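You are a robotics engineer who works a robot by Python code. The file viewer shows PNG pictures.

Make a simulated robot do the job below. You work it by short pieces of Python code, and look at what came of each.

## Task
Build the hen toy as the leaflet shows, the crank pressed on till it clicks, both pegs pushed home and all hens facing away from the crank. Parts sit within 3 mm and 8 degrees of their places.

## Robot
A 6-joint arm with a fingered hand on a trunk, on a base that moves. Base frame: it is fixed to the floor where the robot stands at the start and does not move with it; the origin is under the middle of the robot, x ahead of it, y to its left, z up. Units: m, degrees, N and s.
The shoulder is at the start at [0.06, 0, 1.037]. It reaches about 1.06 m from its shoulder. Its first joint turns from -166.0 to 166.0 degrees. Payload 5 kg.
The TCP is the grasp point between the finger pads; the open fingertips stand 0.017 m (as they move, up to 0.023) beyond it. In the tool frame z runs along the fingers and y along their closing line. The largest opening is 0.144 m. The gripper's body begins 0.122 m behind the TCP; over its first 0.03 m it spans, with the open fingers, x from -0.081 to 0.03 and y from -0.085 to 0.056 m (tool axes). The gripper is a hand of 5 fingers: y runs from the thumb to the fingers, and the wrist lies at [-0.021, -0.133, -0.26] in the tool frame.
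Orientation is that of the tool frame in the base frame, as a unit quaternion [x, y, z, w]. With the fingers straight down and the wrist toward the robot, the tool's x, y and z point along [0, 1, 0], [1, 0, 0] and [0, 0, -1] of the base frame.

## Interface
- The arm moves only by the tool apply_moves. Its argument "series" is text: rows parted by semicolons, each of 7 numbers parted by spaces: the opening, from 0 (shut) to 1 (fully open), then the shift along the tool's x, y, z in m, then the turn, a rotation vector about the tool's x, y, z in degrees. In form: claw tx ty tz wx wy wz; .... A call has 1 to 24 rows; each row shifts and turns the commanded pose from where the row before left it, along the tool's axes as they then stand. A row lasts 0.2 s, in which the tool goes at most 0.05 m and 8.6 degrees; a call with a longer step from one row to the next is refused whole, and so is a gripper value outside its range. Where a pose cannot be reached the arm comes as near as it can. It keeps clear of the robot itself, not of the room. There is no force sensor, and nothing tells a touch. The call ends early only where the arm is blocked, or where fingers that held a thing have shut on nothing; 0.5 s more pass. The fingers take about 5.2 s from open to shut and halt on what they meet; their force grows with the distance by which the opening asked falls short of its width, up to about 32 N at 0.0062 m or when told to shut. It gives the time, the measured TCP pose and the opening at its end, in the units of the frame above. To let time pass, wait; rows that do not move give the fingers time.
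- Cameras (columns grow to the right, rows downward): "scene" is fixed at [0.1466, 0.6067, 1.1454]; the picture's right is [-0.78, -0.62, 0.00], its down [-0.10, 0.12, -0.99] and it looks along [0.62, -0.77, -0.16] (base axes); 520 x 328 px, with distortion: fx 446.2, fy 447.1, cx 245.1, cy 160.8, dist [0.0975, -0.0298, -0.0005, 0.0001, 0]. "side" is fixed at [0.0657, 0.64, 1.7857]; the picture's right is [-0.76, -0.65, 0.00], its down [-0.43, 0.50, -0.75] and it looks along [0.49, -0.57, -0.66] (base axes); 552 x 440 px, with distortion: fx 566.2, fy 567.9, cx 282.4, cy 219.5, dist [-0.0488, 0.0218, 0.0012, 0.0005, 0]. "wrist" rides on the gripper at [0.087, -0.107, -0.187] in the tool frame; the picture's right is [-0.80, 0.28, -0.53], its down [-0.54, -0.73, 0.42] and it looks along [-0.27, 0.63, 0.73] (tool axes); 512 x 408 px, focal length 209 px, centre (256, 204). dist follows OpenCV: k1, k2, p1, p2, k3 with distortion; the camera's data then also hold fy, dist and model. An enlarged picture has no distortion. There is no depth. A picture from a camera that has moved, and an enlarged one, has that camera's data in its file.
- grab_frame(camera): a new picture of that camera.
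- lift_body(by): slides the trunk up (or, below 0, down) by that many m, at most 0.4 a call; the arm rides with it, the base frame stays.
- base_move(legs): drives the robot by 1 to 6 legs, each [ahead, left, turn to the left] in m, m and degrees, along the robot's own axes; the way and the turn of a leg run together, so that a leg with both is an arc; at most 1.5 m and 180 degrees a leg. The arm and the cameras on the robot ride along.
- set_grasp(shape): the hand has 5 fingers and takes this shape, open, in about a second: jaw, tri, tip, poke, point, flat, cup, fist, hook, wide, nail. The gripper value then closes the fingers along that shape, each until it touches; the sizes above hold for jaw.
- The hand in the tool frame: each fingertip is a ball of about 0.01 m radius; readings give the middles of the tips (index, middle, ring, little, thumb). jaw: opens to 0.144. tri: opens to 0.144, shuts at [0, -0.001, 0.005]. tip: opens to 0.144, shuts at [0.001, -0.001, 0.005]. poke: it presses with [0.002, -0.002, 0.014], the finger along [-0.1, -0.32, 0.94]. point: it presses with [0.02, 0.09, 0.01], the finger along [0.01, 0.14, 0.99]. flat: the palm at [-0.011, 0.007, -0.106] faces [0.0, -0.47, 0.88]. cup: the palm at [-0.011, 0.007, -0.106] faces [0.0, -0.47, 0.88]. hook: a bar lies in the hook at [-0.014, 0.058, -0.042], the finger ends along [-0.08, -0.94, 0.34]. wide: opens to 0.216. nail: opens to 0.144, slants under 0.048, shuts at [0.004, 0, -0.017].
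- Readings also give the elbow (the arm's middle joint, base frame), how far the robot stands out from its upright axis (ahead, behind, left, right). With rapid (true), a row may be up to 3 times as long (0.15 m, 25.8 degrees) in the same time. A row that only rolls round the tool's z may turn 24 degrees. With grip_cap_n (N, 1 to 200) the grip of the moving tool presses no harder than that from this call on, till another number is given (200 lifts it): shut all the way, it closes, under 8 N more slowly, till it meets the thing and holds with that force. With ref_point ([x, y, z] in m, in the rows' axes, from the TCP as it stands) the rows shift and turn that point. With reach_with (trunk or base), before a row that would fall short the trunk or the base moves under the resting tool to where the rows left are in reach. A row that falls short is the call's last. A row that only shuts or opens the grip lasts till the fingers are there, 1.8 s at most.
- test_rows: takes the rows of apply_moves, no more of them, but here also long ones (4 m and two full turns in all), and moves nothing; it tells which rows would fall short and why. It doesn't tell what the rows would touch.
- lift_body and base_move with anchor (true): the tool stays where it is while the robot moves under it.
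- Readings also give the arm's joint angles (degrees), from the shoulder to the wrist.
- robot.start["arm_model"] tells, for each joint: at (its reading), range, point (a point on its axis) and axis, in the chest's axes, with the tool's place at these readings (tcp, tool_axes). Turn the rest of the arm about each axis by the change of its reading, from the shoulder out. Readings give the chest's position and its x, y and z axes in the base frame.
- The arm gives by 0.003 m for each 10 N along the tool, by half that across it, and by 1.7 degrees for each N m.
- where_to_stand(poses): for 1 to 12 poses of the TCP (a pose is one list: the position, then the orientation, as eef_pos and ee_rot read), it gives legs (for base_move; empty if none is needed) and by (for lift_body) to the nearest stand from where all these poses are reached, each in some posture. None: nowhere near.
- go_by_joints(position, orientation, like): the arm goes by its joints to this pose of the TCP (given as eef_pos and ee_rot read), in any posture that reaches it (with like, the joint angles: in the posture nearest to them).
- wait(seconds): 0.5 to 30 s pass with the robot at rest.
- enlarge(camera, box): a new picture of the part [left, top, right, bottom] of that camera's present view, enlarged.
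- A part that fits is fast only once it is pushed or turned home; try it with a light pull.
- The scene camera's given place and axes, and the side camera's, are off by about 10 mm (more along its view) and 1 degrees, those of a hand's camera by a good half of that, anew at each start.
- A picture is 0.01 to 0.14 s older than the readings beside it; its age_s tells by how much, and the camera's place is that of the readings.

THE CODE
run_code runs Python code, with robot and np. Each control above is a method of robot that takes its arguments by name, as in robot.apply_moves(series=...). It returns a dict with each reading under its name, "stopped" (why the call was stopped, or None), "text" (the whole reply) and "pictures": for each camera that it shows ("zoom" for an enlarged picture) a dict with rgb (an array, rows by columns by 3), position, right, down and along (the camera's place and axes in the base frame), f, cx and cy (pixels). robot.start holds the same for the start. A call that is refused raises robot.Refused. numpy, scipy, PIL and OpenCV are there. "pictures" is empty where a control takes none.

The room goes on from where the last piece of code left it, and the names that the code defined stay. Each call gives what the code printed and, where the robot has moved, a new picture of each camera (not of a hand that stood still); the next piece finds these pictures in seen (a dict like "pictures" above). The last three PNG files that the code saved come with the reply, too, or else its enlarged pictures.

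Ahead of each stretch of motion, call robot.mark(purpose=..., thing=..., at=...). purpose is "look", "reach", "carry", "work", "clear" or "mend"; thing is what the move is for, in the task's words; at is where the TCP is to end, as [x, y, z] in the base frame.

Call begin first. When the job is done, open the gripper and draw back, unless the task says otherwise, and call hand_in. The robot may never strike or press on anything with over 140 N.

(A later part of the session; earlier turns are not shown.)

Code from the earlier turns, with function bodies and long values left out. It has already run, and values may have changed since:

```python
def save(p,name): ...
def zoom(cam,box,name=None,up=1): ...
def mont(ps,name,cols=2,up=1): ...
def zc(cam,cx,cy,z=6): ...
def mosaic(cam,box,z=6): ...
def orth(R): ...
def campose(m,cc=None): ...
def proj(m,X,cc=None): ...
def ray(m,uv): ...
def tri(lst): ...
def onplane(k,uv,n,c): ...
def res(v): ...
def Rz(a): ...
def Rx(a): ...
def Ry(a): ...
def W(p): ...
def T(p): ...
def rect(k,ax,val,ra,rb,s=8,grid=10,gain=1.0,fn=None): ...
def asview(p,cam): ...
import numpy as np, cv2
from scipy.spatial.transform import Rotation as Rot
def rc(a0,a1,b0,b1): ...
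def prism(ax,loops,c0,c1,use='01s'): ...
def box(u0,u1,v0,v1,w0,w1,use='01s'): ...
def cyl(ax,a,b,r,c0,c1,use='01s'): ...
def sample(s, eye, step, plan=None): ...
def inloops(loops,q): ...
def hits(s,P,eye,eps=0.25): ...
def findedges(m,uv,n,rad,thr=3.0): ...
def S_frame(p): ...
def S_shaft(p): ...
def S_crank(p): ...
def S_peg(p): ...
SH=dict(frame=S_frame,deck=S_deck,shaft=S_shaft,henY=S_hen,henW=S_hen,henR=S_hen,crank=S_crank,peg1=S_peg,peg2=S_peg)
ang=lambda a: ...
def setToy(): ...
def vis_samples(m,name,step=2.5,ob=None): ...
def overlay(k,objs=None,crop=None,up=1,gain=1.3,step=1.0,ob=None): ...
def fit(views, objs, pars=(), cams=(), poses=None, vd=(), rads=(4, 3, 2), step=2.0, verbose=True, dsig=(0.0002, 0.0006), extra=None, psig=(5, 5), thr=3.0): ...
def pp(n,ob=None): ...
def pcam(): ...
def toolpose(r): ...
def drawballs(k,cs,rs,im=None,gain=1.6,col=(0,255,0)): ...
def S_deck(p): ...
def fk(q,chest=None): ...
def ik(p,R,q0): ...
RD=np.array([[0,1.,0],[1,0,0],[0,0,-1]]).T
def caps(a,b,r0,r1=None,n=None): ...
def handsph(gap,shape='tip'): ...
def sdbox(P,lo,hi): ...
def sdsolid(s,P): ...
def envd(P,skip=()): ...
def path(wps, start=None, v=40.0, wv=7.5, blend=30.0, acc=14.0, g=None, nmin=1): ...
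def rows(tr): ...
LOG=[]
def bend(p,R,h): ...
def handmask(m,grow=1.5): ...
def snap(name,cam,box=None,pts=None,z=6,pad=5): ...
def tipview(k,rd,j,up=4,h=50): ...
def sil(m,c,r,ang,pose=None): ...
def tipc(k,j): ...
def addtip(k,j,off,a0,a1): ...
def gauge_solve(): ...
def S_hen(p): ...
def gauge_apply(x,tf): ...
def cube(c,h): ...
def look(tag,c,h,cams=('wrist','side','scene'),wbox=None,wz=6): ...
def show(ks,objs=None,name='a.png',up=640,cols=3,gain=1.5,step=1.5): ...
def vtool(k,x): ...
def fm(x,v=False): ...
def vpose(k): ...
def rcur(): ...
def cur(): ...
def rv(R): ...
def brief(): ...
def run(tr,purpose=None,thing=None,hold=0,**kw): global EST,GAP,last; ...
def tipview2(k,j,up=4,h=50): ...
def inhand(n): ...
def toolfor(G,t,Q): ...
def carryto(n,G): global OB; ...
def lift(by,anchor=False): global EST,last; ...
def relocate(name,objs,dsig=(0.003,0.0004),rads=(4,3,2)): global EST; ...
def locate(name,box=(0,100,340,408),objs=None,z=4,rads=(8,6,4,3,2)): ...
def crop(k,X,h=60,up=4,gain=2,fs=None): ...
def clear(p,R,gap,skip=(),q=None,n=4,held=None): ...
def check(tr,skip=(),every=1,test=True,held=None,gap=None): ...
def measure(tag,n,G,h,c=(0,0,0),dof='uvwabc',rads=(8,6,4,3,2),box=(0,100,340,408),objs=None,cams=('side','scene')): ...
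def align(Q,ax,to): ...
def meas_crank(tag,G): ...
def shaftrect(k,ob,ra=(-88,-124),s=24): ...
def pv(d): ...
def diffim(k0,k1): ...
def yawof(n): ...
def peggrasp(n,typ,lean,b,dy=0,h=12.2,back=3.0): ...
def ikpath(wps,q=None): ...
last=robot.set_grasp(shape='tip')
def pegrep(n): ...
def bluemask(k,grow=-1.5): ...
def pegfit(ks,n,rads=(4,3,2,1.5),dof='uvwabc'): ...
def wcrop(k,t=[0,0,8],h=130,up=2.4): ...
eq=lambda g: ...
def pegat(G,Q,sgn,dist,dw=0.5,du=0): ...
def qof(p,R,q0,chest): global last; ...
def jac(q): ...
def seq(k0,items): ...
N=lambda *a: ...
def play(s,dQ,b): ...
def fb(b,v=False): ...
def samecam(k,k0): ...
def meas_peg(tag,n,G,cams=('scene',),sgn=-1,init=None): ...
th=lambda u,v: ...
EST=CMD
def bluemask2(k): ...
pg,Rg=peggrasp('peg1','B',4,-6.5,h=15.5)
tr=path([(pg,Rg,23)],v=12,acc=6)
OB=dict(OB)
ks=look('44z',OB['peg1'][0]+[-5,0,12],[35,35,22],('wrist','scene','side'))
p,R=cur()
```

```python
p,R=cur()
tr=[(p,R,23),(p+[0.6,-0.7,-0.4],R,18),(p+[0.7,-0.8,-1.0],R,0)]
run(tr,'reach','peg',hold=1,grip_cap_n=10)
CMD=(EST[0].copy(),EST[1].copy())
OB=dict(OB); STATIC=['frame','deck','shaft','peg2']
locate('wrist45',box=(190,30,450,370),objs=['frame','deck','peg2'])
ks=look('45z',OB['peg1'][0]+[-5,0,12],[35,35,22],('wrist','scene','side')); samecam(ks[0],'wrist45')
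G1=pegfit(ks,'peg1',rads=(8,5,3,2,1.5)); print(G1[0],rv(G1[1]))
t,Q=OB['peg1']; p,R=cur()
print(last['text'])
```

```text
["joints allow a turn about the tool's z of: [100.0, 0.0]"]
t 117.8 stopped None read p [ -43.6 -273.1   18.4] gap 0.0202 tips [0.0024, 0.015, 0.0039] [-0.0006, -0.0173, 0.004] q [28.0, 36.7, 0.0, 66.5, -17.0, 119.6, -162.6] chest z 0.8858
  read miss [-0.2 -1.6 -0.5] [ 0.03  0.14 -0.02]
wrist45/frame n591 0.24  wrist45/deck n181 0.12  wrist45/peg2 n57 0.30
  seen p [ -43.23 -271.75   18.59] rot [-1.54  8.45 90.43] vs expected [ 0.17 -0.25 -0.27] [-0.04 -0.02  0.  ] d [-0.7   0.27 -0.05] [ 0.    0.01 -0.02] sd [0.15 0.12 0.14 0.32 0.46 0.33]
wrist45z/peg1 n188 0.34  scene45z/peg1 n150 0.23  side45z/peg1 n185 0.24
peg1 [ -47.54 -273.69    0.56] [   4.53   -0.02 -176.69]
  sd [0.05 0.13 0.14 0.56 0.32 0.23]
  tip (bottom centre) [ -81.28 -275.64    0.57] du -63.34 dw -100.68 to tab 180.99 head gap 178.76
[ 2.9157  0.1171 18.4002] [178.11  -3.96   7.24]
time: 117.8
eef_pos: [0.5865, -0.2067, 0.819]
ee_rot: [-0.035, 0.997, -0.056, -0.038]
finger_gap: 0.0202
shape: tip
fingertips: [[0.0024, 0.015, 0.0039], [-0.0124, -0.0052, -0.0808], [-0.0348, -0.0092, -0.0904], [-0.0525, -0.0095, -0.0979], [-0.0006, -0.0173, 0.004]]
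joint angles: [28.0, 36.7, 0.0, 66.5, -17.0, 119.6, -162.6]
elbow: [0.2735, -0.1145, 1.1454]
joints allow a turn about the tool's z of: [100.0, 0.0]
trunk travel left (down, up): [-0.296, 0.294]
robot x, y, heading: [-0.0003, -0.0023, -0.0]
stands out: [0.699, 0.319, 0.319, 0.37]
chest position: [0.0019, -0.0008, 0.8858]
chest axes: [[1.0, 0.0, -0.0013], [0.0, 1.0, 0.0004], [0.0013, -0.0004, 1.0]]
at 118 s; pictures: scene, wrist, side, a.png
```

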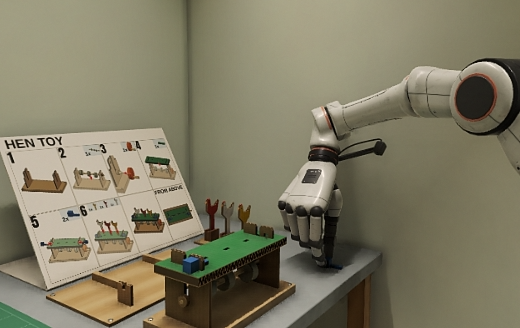

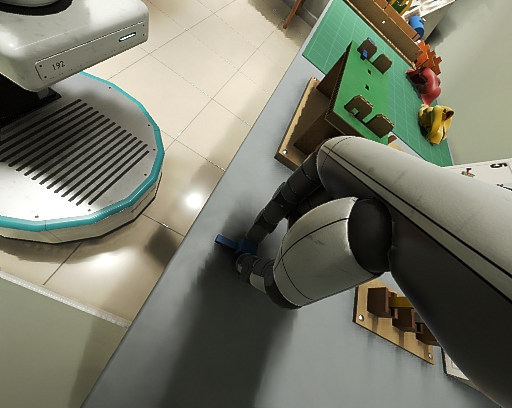

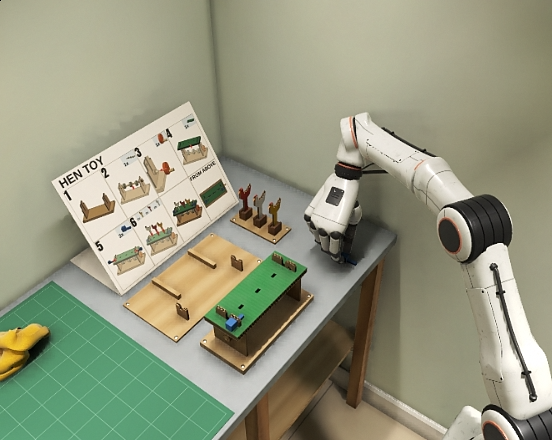

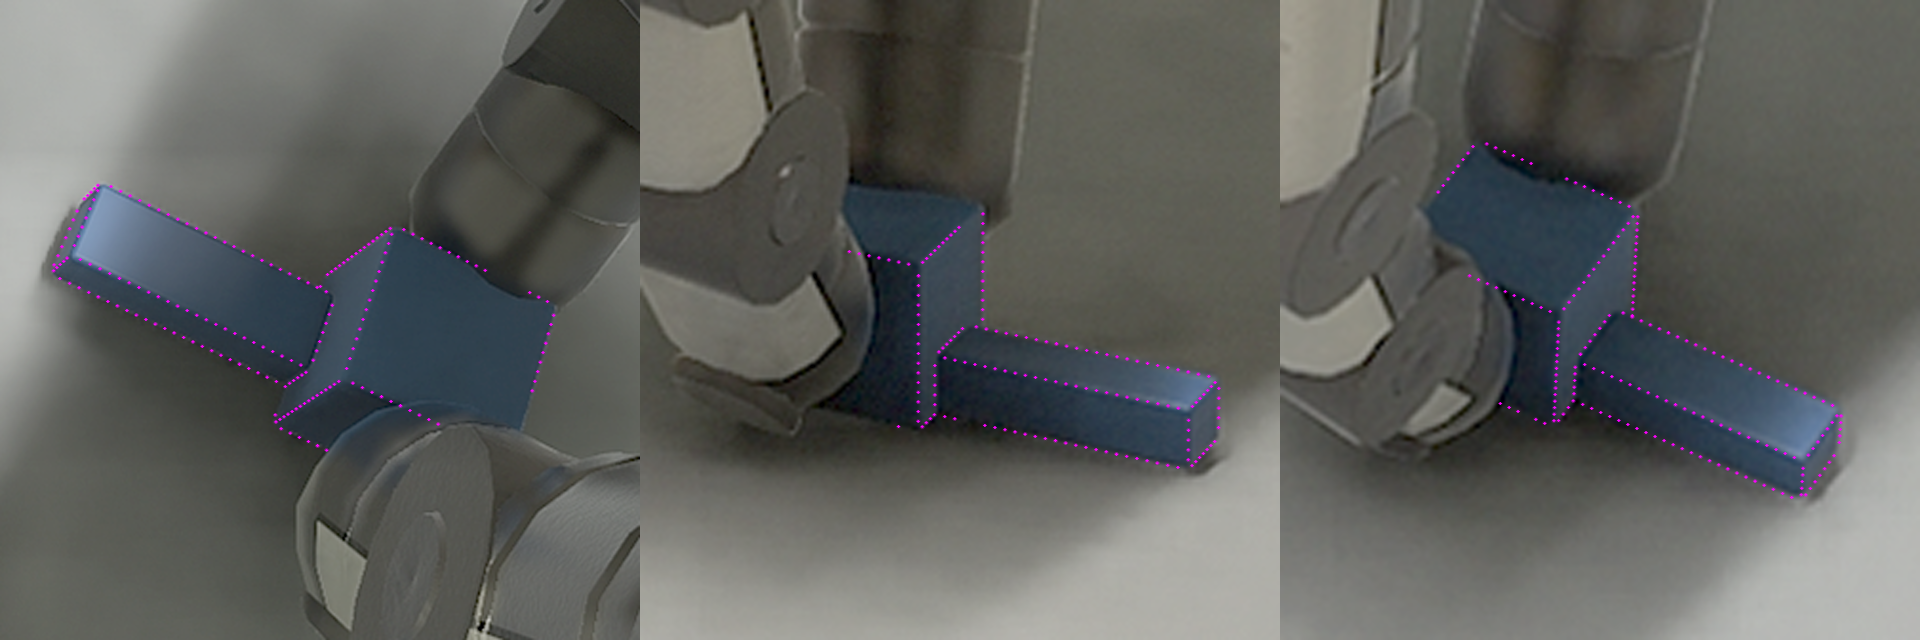

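```python
for l in LOG[-16:]:
    d=dict(x.split(': ',1) for x in l.split('\n') if ': ' in x); ft=eval(d['fingertips']); print(d['time'],d['finger_gap'],ft[0],ft[4])
Qr=Rz(90)
p1,R1=pegat(G1,Qr,-1,9,4); print(p1,rv(R1@RD.T))
p,R=cur()
tr=path([(p+[0,0,22],R,0),(p+[4,14,85],None),(p1+[0,-25,22],R1),(p1,R1)],v=34,acc=9,blend=35)
check(tr,held=('peg1',G1),gap=14)
ph,Rh=pegat(G1,Qr,-1,-24.95,0.3); print(ph, clear(ph,Rh,14,skip=('peg1',),n=6))
```

```text
84.0 0.0168 [0.0007, 0.0161, 0.0047] [-0.0007, -0.0177, 0.0043]
90.0 0.0143 [0.0013, 0.0157, 0.006] [0.0008, -0.017, 0.0039]
91.4 0.0128 [0.0013, 0.0156, 0.006] [0.0008, -0.017, 0.0039]
92.7 0.0128 [0.0013, 0.0156, 0.006] [0.0008, -0.017, 0.0039]
94.1 0.0128 [0.0013, 0.0156, 0.006] [0.0008, -0.017, 0.0039]
95.8 0.0128 [0.0013, 0.0156, 0.006] [0.0008, -0.017, 0.0039]
97.7 0.0139 [0.0013, 0.015, 0.0042] [0.0024, -0.017, 0.0044]
99.5 0.0123 [0.0014, 0.0162, 0.0063] [0.0012, -0.017, 0.0037]
102.3 0.0112 [0.002, 0.0123, 0.0052] [-0.0001, -0.0181, 0.0044]
104.6 0.0113 [0.0103, 0.0122, 0.0053] [0.0023, -0.0185, 0.0041]
106.1 0.0106 [0.0082, 0.0125, 0.0064] [0.0002, -0.018, 0.0038]
107.6 0.0255 [0.0011, 0.0236, 0.0058] [0.0004, -0.0229, 0.005]
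110.3 0.0243 [-0.0005, 0.0222, 0.0058] [0.0031, -0.0234, 0.0044]
114.8 0.0229 [0.0004, 0.022, 0.0059] [0.0004, -0.0245, 0.0042]
116.5 0.0227 [0.0004, 0.022, 0.0059] [0.0004, -0.0245, 0.0042]
117.8 0.0202 [0.0024, 0.015, 0.0039] [-0.0006, -0.0173, 0.004]
[ -17.6774 -141.8519  123.3488] [ 4.65  1.7  -2.55]
0 | [ -43. -272.   19.] | 0 | [  28.   37.   67.  -17.  119. -163.] |  | -0.1 table/HELD | 10.1 wallR/arm | 64.9 crank/curl
1 | [ -43. -272.   24.] | 0 | [  28.   36.   66.  -17.  120. -163.] |  | 4.9 table/HELD | 10.1 wallR/arm | 65.5 crank/curl
2 | [ -43. -271.   37.] | 0 | [  28.   36.   65.  -19.  123. -163.] |  | 10.9 wallR/arm | 18.5 table/HELD | 67.6 crank/curl
3 | [ -43. -270.   48.] | 0 | [  28.   35.   66.  -16.  121. -159.] |  | 8.7 wallR/arm | 29.1 table/HELD | 72 crank/curl
4 | [ -42. -268.   60.] | 0 | [  29.   33.   67.  -12.  118. -152.] |  | 6.3 wallR/arm | 40.9 table/HELD | 77.6 crank/curl
5 | [ -41. -265.   72.] | 0 | [  30.   30.   70.   -8.  114. -144.] |  | 6.1 wallR/arm | 53.7 table/HELD | 82.6 crank/curl
6 | [ -40. -261.   84.] | 0 | [  31.   27.   72.   -4.  109. -136.] |  | 9 wallR/arm | 65.7 table/HELD | 88.8 crank/curl
7 | [ -39. -255.   95.] | 0 | [  31.   24.   75.   -0.  104. -127.] |  | 15.7 wallR/arm | 76.1 table/HELD | 91.5 deck/index
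8 | [ -37. -248.  104.] | 0 | [  31.   21.   79.    3.   98. -119.] |  | 26.3 wallR/arm | 85 table/HELD | 92.4 crank/index
9 | [ -35. -239.  111.] | 0 | [  30.   18.   82.    6.   92. -110.] |  | 40.5 wallR/arm | 88.7 crank/itip | 92 deck/index
10 | [ -32. -228.  117.] | 0 | [  29.   14.   86.    9.   86. -101.] |  | 58.5 wallR/arm | 80.9 deck/HELD | 82.1 crank/itip
11 | [ -29. -216.  123.] | 0 | [ 28.  11.  90.  11.  80. -91.] |  | 66.4 deck/HELD | 75.9 crank/itip | 78.8 wallR/arm
12 | [ -27. -205.  128.] | 0 | [ 27.   8.  93.  11.  74. -81.] |  | 53.5 deck/HELD | 67.7 crank/HELD | 74.3 frame/HELD
13 | [ -24. -193.  133.] | 0 | [ 25.   5.  96.  11.  68. -70.] |  | 42.4 deck/HELD | 60.1 crank/HELD | 60.9 frame/HELD
14 | [ -21. -182.  137.] | 0 | [ 22.   2.  99.   9.  63. -59.] |  | 32.7 deck/HELD | 48.7 frame/HELD | 54.2 crank/HELD
15 | [ -20. -171.  138.] | 0 | [ 20.  -0. 101.   7.  58. -47.] |  | 25.1 deck/HELD | 38.4 frame/HELD | 49.4 crank/HELD
16 | [ -18. -157.  134.] | 0 | [ 18.  -2. 103.   5.  55. -41.] |  | 14.8 deck/HELD | 24.1 frame/HELD | 43.1 crank/HELD
17 | [ -18. -146.  127.] | 0 | [ 16.  -2. 105.   5.  53. -39.] |  | 7.2 deck/HELD | 12.8 frame/HELD | 35.7 crank/HELD
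18 | [ -18. -142.  123.] | 0 | [ 16.  -2. 105.   5.  53. -38.] |  | 3.9 deck/HELD | 9 frame/HELD | 32.6 crank/HELD
every row is in reach
[ -17.6774 -107.9019  119.6488] [(2.7, 'frame', 'ttip'), (3.6, 'deck', 'itip'), (30.4, 'crank', 'itip'), (44.5, 'shaft', 'itip'), (105.0, 'table', 'itip'), (138.2, 'henY', 'curl')]
at 118 s; pictures: scene, wrist, side
```

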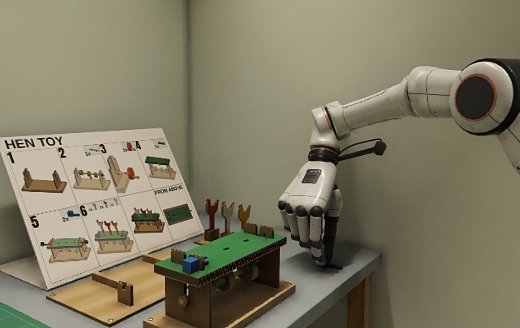

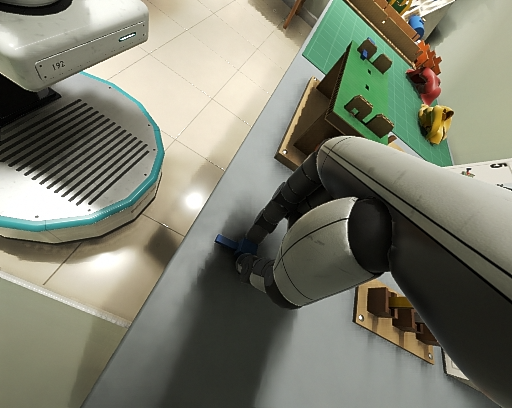

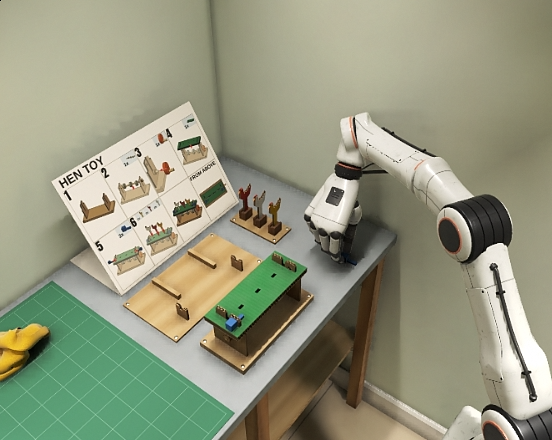

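```python
a=np.array([3.0,32.3,-0.1]); b=np.array([0.5,32.6,2.1]); ax=np.cross(a,b)/np.linalg.norm(a)/np.linalg.norm(b)
dR=Rot.from_rotvec(ax).as_matrix(); c0=np.array([0.9,-0.6,4.0]); c1=np.array([1.05,-0.2,5.0])
G1p=(c1+dR@(G1[0]-c0),dR@G1[1])
p1,R1=pegat(G1p,Qr,-1,9,4); print(p1,rv(R1@RD.T))
p,R=cur()
tr=path([(p+[0,2,20],R,0),(p+[6,32,85],None),(p1+[0,-24,20],R1),(p1,R1)],v=34,acc=9,blend=35)
check(tr,held=('peg1',G1p),gap=14)
```

```text
[ -18.3104 -142.0788  124.35  ] [ 4.97 -2.33  1.7 ]
0 | [ -43. -272.   19.] | 0 | [  28.   37.   67.  -17.  119. -163.] |  | -1.7 table/HELD | 10.1 wallR/arm | 64.9 crank/curl
1 | [ -43. -271.   24.] | 0 | [  28.   36.   66.  -17.  120. -163.] |  | 3.5 table/HELD | 10.7 wallR/arm | 65 crank/curl
2 | [ -43. -268.   38.] | 0 | [  28.   36.   65.  -18.  122. -163.] |  | 13.4 wallR/arm | 17.3 table/HELD | 65.2 crank/curl
3 | [ -42. -266.   46.] | 0 | [  28.   34.   67.  -15.  120. -158.] |  | 11.1 wallR/arm | 26.2 table/HELD | 68.5 crank/curl
4 | [ -41. -261.   58.] | 0 | [  29.   32.   69.  -10.  116. -150.] |  | 10 wallR/arm | 37.4 table/HELD | 71.8 crank/curl
5 | [ -40. -255.   70.] | 0 | [  30.   29.   72.   -6.  111. -142.] |  | 11.7 wallR/arm | 49.2 table/HELD | 74.8 crank/curl
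6 | [ -39. -250.   81.] | 0 | [  30.   26.   75.   -1.  106. -134.] |  | 16.1 wallR/arm | 60.7 table/HELD | 79.8 crank/curl
7 | [ -38. -243.   92.] | 0 | [  31.   22.   79.    3.  100. -126.] |  | 24 wallR/arm | 71.2 table/HELD | 80.8 deck/index
8 | [ -36. -235.  101.] | 0 | [  31.   19.   83.    7.   95. -118.] |  | 35.3 wallR/arm | 80.6 table/HELD | 81.2 crank/index
9 | [ -33. -225.  110.] | 0 | [  30.   15.   86.   11.   88. -109.] |  | 50 wallR/arm | 76.5 crank/itip | 79.2 deck/HELD
10 | [ -31. -215.  117.] | 0 | [  29.   12.   90.   14.   82. -100.] |  | 65.6 deck/HELD | 67.9 wallR/arm | 71.9 crank/itip
11 | [ -28. -204.  123.] | 0 | [ 28.   8.  94.  16.  75. -91.] |  | 52.4 deck/HELD | 64.7 crank/HELD | 74 frame/HELD
12 | [ -25. -193.  130.] | 0 | [ 27.   5.  98.  17.  69. -81.] |  | 40.6 deck/HELD | 56.9 crank/HELD | 60.6 frame/HELD
13 | [ -22. -182.  135.] | 0 | [ 24.   1. 101.  17.  62. -70.] |  | 30.9 deck/HELD | 48.5 frame/HELD | 51.6 crank/HELD
14 | [ -21. -171.  137.] | 0 | [ 22.  -1. 104.  15.  56. -58.] |  | 23.3 deck/HELD | 38.1 frame/HELD | 47.6 crank/HELD
15 | [ -19. -158.  135.] | 0 | [ 20.  -3. 106.  14.  53. -52.] |  | 14.7 deck/HELD | 25.2 frame/HELD | 42.8 crank/HELD
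16 | [ -18. -146.  128.] | 0 | [ 18.  -4. 108.  14.  51. -50.] |  | 7.2 deck/HELD | 13 frame/HELD | 35.7 crank/HELD
17 | [ -18. -142.  124.] | 0 | [ 18.  -4. 108.  14.  50. -49.] |  | 3.9 deck/HELD | 9 frame/HELD | 32.6 crank/HELD
every row is in reach
at 118 s; pictures: scene, wrist, side
```

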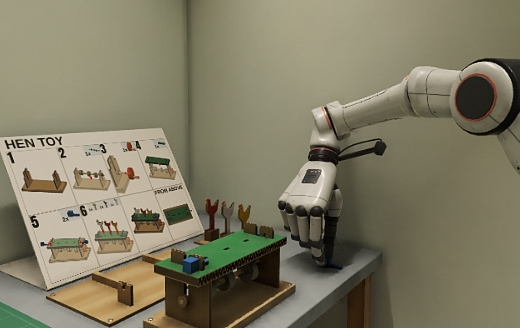

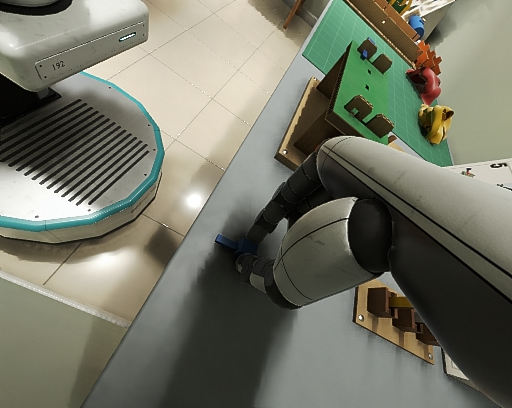

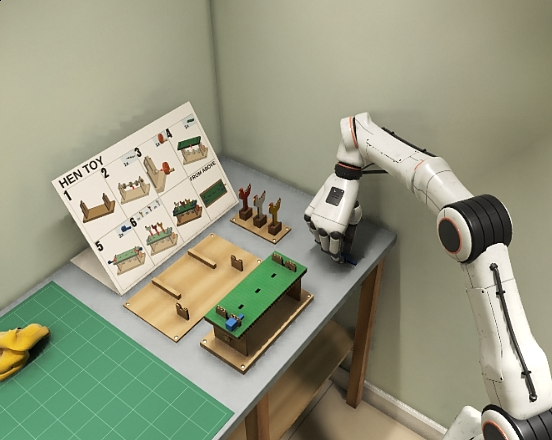

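```python
run(tr,'carry','peg')
CMD=(EST[0].copy(),EST[1].copy())
OB=dict(OB)
ks,G1=meas_peg('46','peg1',G1p,cams=('scene','side'),sgn=+1)
```

```text
["joints allow a turn about the tool's z of: [150.0, -100.0]"]
t 121.7 stopped None read p [ -17.1 -140.7  123.4] gap 0.0201 tips [0.0019, 0.0164, 0.0042] [-0.0006, -0.0173, 0.004] q [17.6, -3.8, 0.0, 108.3, 13.7, 49.4, -48.6] chest z 0.8869
  read miss [ 1.2  1.4 -1. ] [-0.41  0.01 -0.22]
wrist46/frame n560 0.20  wrist46/deck n235 0.21  wrist46/peg2 n42 0.21
  seen p [ -18.38 -141.21  124.26] rot [ 4.53 -2.5   1.56] vs expected [-0.07  0.86 -0.09] [-0.43 -0.17 -0.15] d [-0.24  0.07 -0.12] [-0.07  0.01 -0.03] sd [0.11 0.13 0.1  0.45 0.4  0.32]
wrist46z/peg1 n189 0.38  scene46z/peg1 n134 0.27  side46z/peg1 n181 0.19
peg1 [ -17.11 -137.1   105.97] [-4.49  0.66 93.86]
  sd [0.09 0.06 0.09 0.28 0.32 0.22]
  tip (bottom centre) [ -19.38 -103.38  105.58] du -1.45 dw 4.33 to tab 8.72 head gap 33.55
  in hand moved [-0.32  0.86 -0.84] [-3.98 -0.02 -4.39]
at 122 s; pictures: scene, wrist, side, a.png
```

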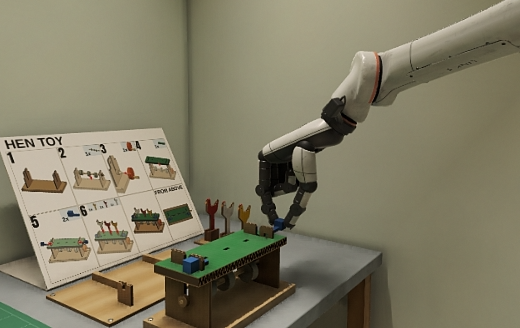

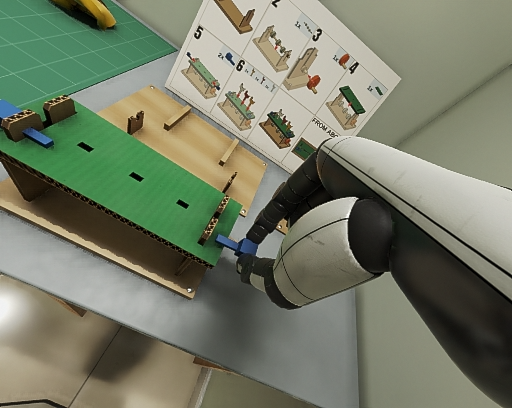

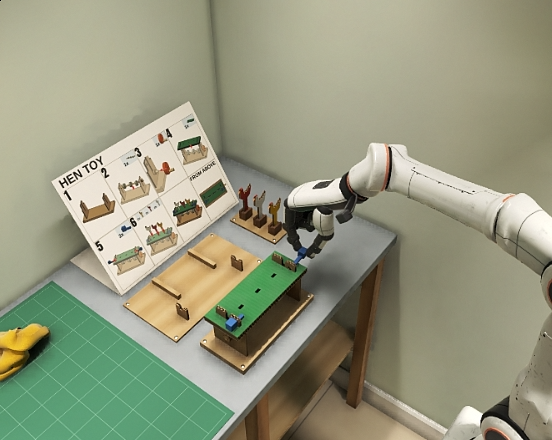

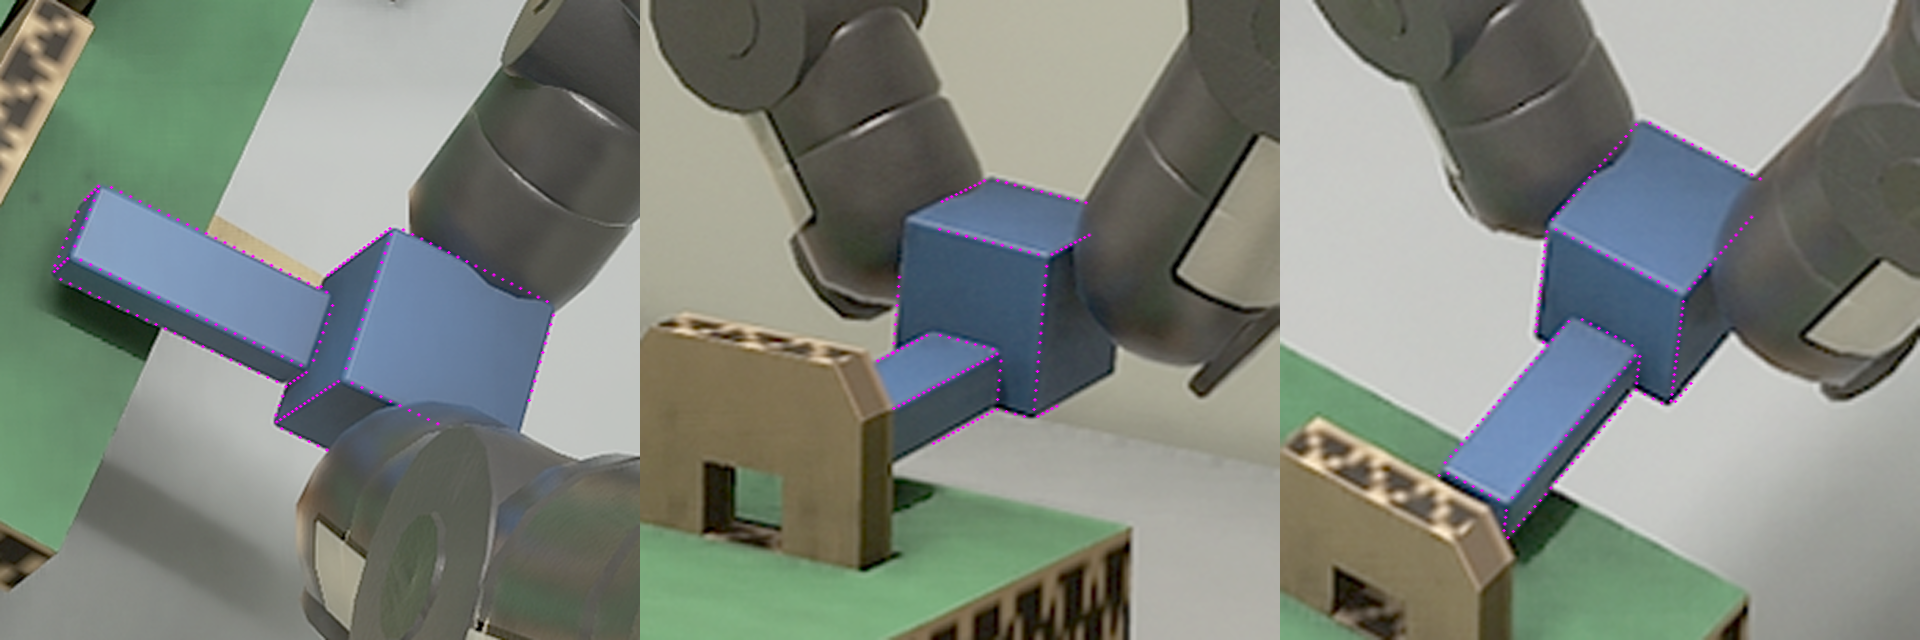

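```python
for x in ([1.9,16.4,4.2],[-0.6,-17.3,4.0]): print(np.round((np.array(x)-G1[0])@G1[1],2))
Qr=Rz(90)@Ry(0.6)
p2,R2=pegat(G1,Qr,-1,2.8,1.2)
tr=path([(p2,R2,0)],v=5,wv=2.5,acc=3); print(len(tr)); 
run(tr,'carry','peg')
CMD=(EST[0].copy(),EST[1].copy())
OB=dict(OB)
ks,G1=meas_peg('47','peg1',G1,cams=('scene','side'),sgn=+1)
```

```text
[ -2.67 -16.21  13.73]
[-3.75 17.54 14.85]
5
["joints allow a turn about the tool's z of: [140.0, -100.0]"]
t 122.9 stopped None read p [ -18.3 -136.   121.1] gap 0.0201 tips [0.0019, 0.0164, 0.0042] [-0.0006, -0.0173, 0.004] q [15.1, -2.0, 0.0, 105.3, 4.7, 52.6, -38.0] chest z 0.887
  read miss [-0.3 -0.7 -0.1] [0.52 0.11 0.27]
wrist47/frame n527 0.18  wrist47/deck n244 0.23  wrist47/peg2 n38 0.33
  seen p [ -18.21 -135.25  121.41] rot [ 4.67  1.79 -2.28] vs expected [-0.15  0.04  0.27] [ 0.27 -0.06  0.23] d [-1.   -0.28  0.68] [-0.1  -0.1   0.04] sd [0.11 0.13 0.09 0.49 0.42 0.32]
wrist47z/peg1 n172 0.42  scene47z/peg1 n113 0.29  side47z/peg1 n153 0.29
peg1 [ -18.03 -131.14  103.11] [-0.21  0.44 90.45]
  sd [0.1  0.08 0.08 0.31 0.34 0.23]
  tip (bottom centre) [-18.3  -97.34 102.85] du -0.36 dw 1.6 to tab 2.69 head gap 27.56
  in hand moved [-0.01  0.05 -0.02] [-0.14 -0.11 -0.23]
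at 123 s; pictures: scene, wrist, side, a.png
```

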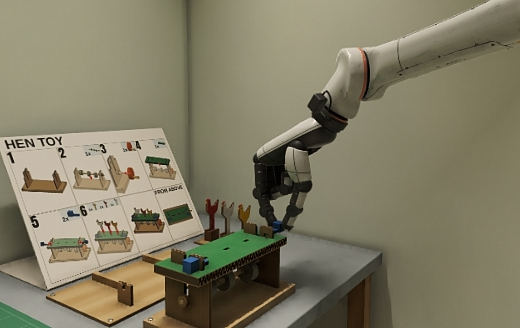

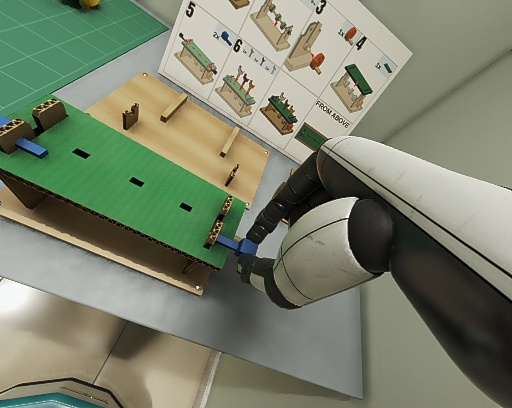

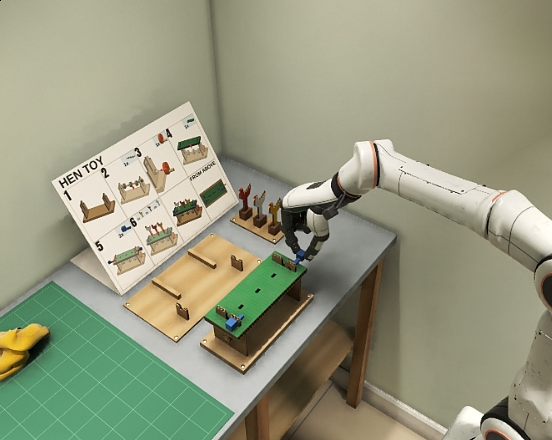

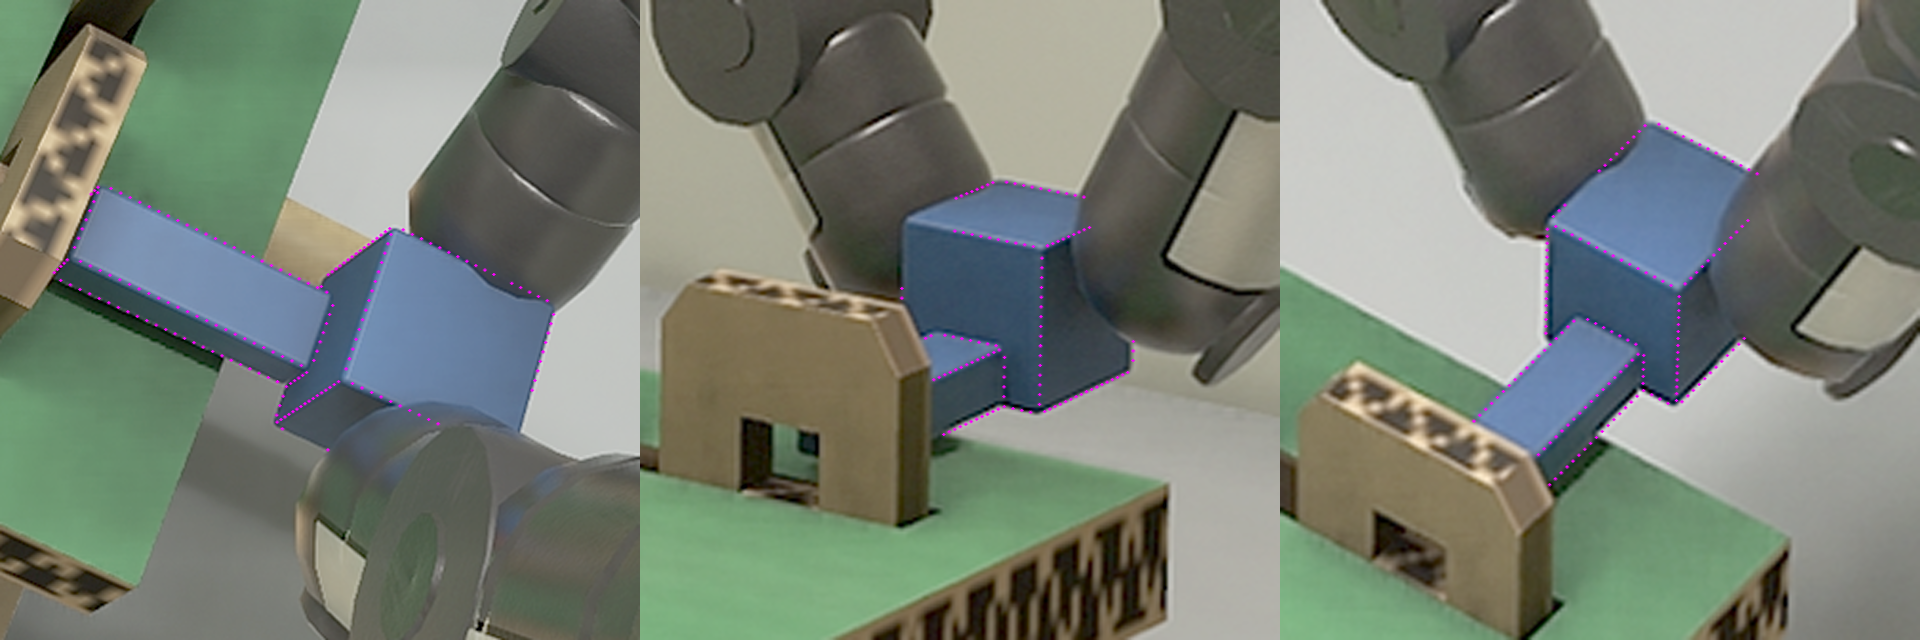

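```python
p,R=cur()
tr=[(p,R,0),(p+[0.25,0.6,-0.9],R,0),(p+[0.33,1.5,-1.1],R,0),(p+[0.33,3.0,-1.1],R,0),(p+[0.33,4.7,-1.1],R,0)]
run(tr,'carry','peg')
CMD=(EST[0].copy(),EST[1].copy())
OB=dict(OB)
ks,G1n=meas_peg('48','peg1',G1,cams=('scene','side'),sgn=+1)
```

```text
["joints allow a turn about the tool's z of: [140.0, -100.0]"]
t 124.0 stopped None read p [ -18.2 -131.7  120.1] gap 0.0201 tips [0.0019, 0.0164, 0.0042] [-0.0006, -0.0173, 0.004] q [14.6, -2.2, 0.0, 105.8, 4.6, 52.1, -37.3] chest z 0.8869
  read miss [-0.3 -1.2 -0.2] [0.25 0.17 0.04]
wrist48/frame n542 0.20  wrist48/deck n245 0.20  wrist48/peg2 n40 0.35
  seen p [ -18.1  -131.08  119.68] rot [ 4.76  1.88 -2.28] vs expected [-0.22 -0.53 -0.63] [0.09 0.09 0.01] d [ 0.05  1.01 -0.  ] [-0.07 -0.01  0.02] sd [0.1  0.13 0.09 0.48 0.41 0.32]
wrist48z/peg1 n147 0.32  scene48z/peg1 n108 0.41  side48z/peg1 n135 0.38
peg1 [ -18.01 -126.83  101.39] [-0.18 -0.16 90.42]
  sd [0.11 0.09 0.09 0.31 0.39 0.26]
  tip (bottom centre) [-18.26 -93.03 101.48] du -0.32 dw 0.23 to tab -1.62 head gap 23.35
  in hand moved [ 0.11 -0.06 -0.  ] [-0.04  0.52  0.02]
at 124 s; pictures: scene, wrist, side, a.png
```

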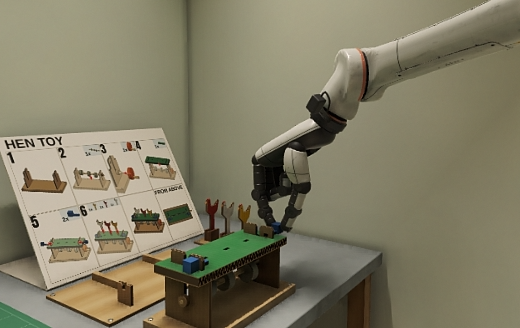

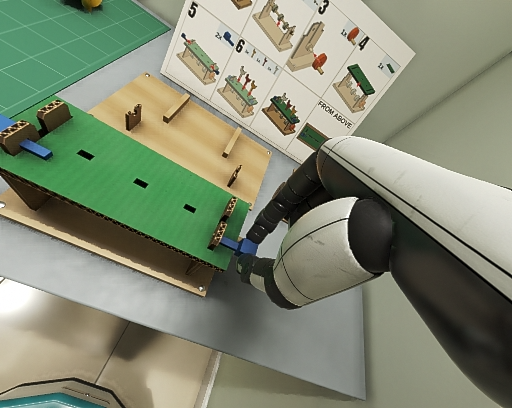

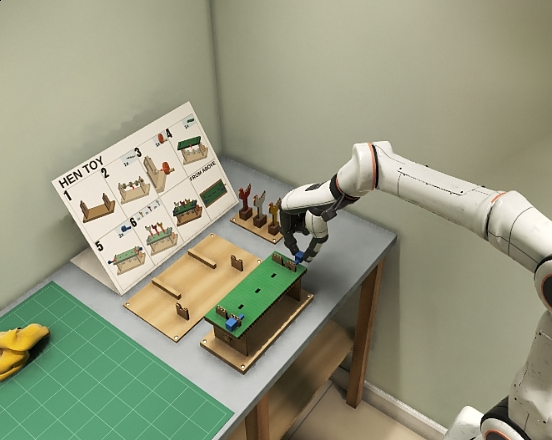

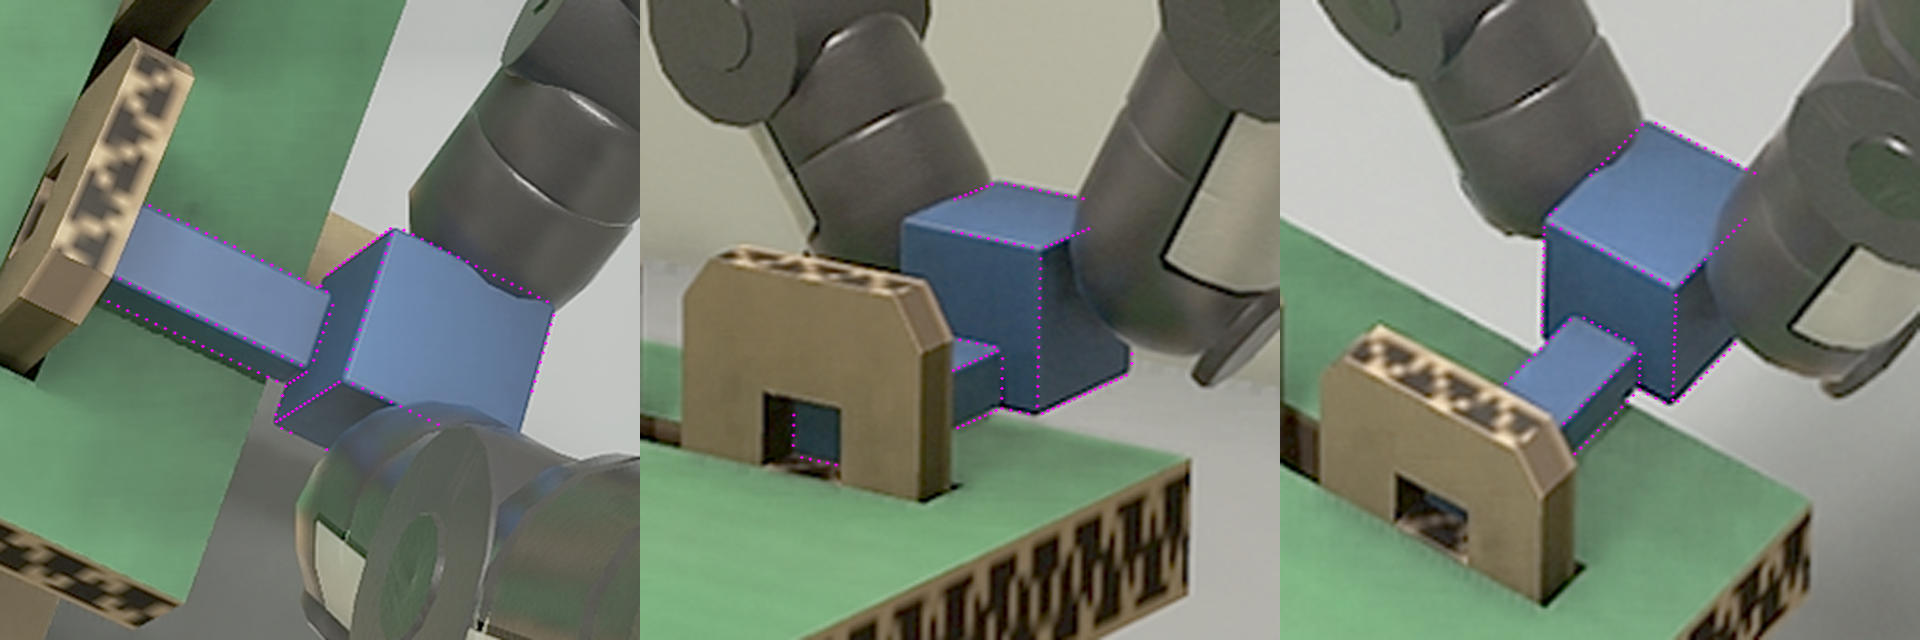

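```python
p,R=cur()
tr=[(p,R,0)]+[(p+[0.25*min(1,s/4),s,0.5*min(1,s/3)],R,0) for s in (1.5,4.5,8.5,13,17,20.5,23,24.4,25.1)]
run(tr,'work','peg')
CMD=(EST[0].copy(),EST[1].copy())
OB=dict(OB)
ks,G1n=meas_peg('49','peg1',G1,cams=('scene','side'),sgn=+1)
```

```text
["joints allow a turn about the tool's z of: [140.0, -100.0]"]
t 126.2 stopped None read p [ -17.7 -107.   120.5] gap 0.0202 tips [0.0019, 0.0164, 0.0042] [-0.0006, -0.0173, 0.004] q [11.4, -3.3, 0.0, 106.9, 2.5, 51.0, -32.7] chest z 0.887
  read miss [ 0.2 -1.   0.3] [ 0.   -0.07 -0.05]
wrist49/frame n570 0.19  wrist49/deck n216 0.22  wrist49/peg2 n67 0.43
  seen p [ -18.1 -106.9  120.6] rot [ 4.68  1.81 -2.31] vs expected [-0.25 -0.92  0.42] [-0.08 -0.06 -0.04] d [-0.19  0.46 -0.37] [-0.04  0.02  0.08] sd [0.1  0.13 0.08 0.46 0.38 0.31]
wrist49z/peg1 n107 0.41  scene49z/peg1 n99 0.37  side49z/peg1 n100 0.12
peg1 [ -18.22 -103.78  102.47] [ 0.87  0.19 89.74]
  sd [0.17 0.07 0.12 0.27 0.54 0.33]
  tip (bottom centre) [-18.07 -69.99 102.36] du -0.13 dw 1.11 to tab -24.67 head gap 0.24
  in hand moved [-1.   -0.25 -0.25] [1.01 0.22 0.77]
at 126 s; pictures: scene, wrist, side, a.png
```

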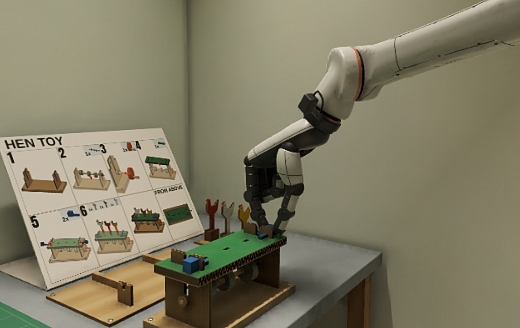

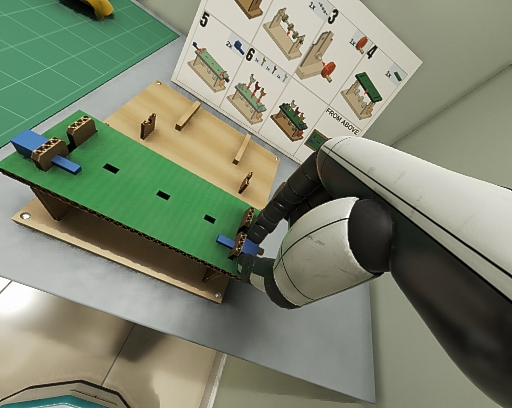

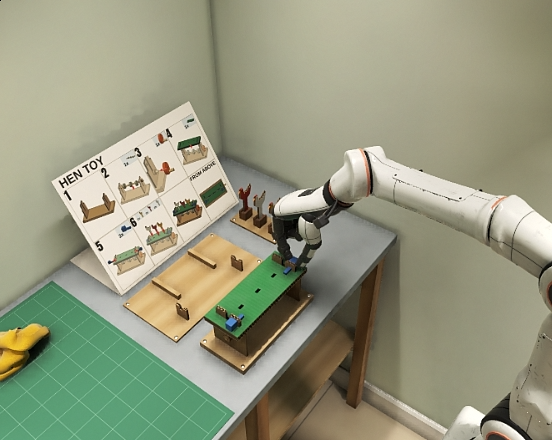

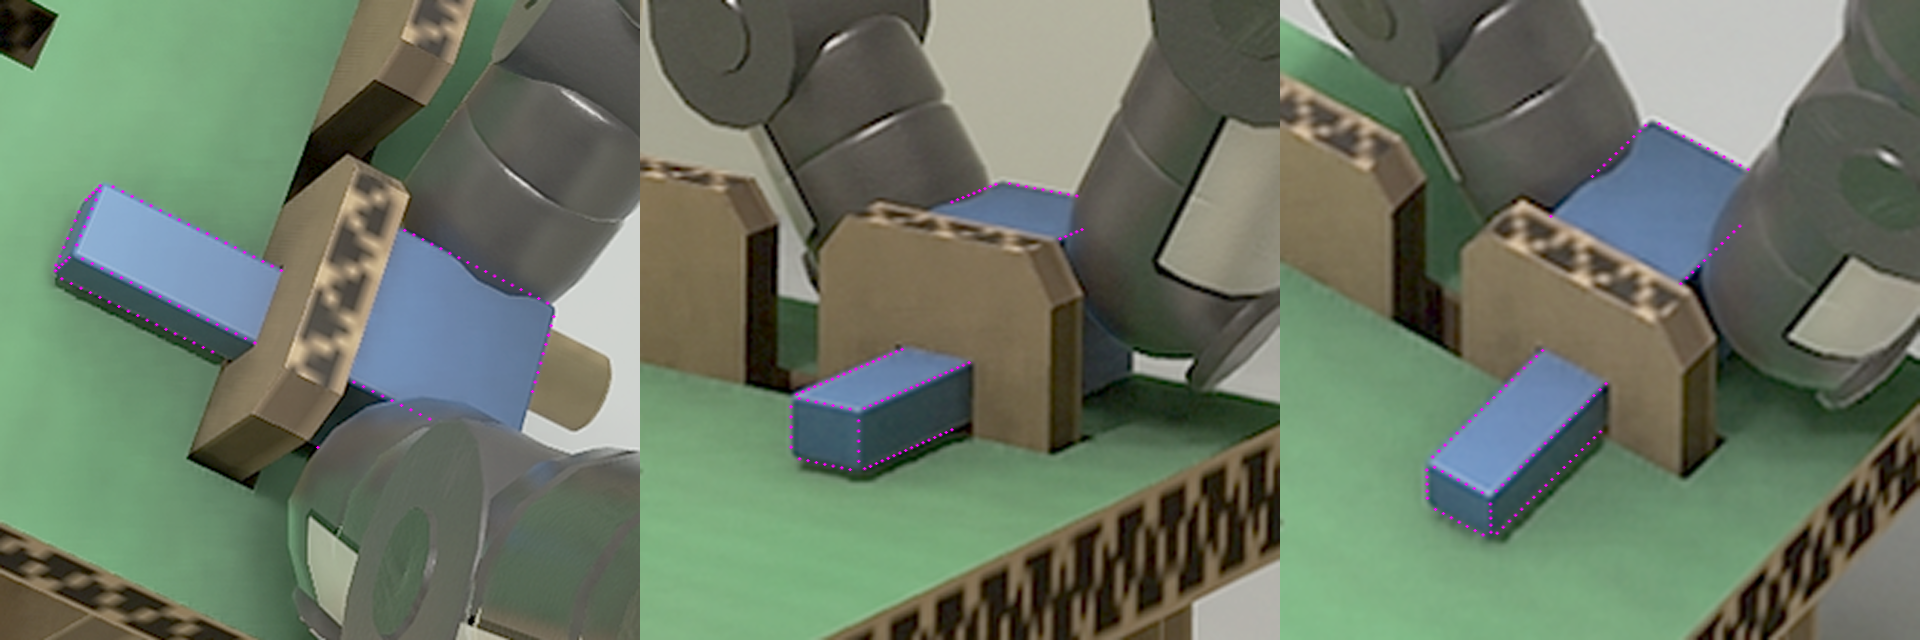

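```python
EST=CMD; p,R=cur(); PH=p.copy()
tr=[(p,R,0),(p+[0,-1.5,-0.3],R,0),(p+[0,-3.3,-0.5],R,0)]
run(tr,'work','peg')
CMD=(EST[0].copy(),EST[1].copy())
OB=dict(OB)
ks,G1m=meas_peg('50','peg1',G1n,cams=('scene','side'),sgn=+1)
```

```text
["joints allow a turn about the tool's z of: [140.0, -100.0]"]
t 127.6 stopped None read p [ -16.8 -109.4  120.3] gap 0.0201 tips [0.0022, 0.0159, 0.0035] [0.0007, -0.0169, 0.0031] q [11.8, -3.0, 0.0, 106.6, 2.9, 51.1, -33.4] chest z 0.887
  read miss [ 1.  -0.2  0.6] [ 0.17  0.08 -0.04]
wrist50/frame n577 0.19  wrist50/deck n215 0.21  wrist50/peg2 n63 0.43
  seen p [ -17.2  -108.96  119.79] rot [ 4.81  1.86 -2.24] vs expected [0.65 0.31 0.11] [ 0.05 -0.02  0.04] d [-0.59  0.29  0.04] [-0.04  0.06 -0.01] sd [0.1  0.13 0.08 0.45 0.38 0.3 ]
wrist50z/peg1 n122 0.46  scene50z/peg1 n101 0.49  side50z/peg1 n104 0.16
peg1 [ -17.78 -104.88  101.61] [ 1.28  0.01 89.25]
  sd [0.18 0.07 0.12 0.27 0.5  0.31]
  tip (bottom centre) [-17.34 -71.09 101.6 ] du 0.6 dw 0.35 to tab -23.56 head gap 1.38
  in hand moved [ 0.9  -0.47  0.15] [0.32 0.06 0.59]
at 128 s; pictures: scene, wrist, side, a.png
```

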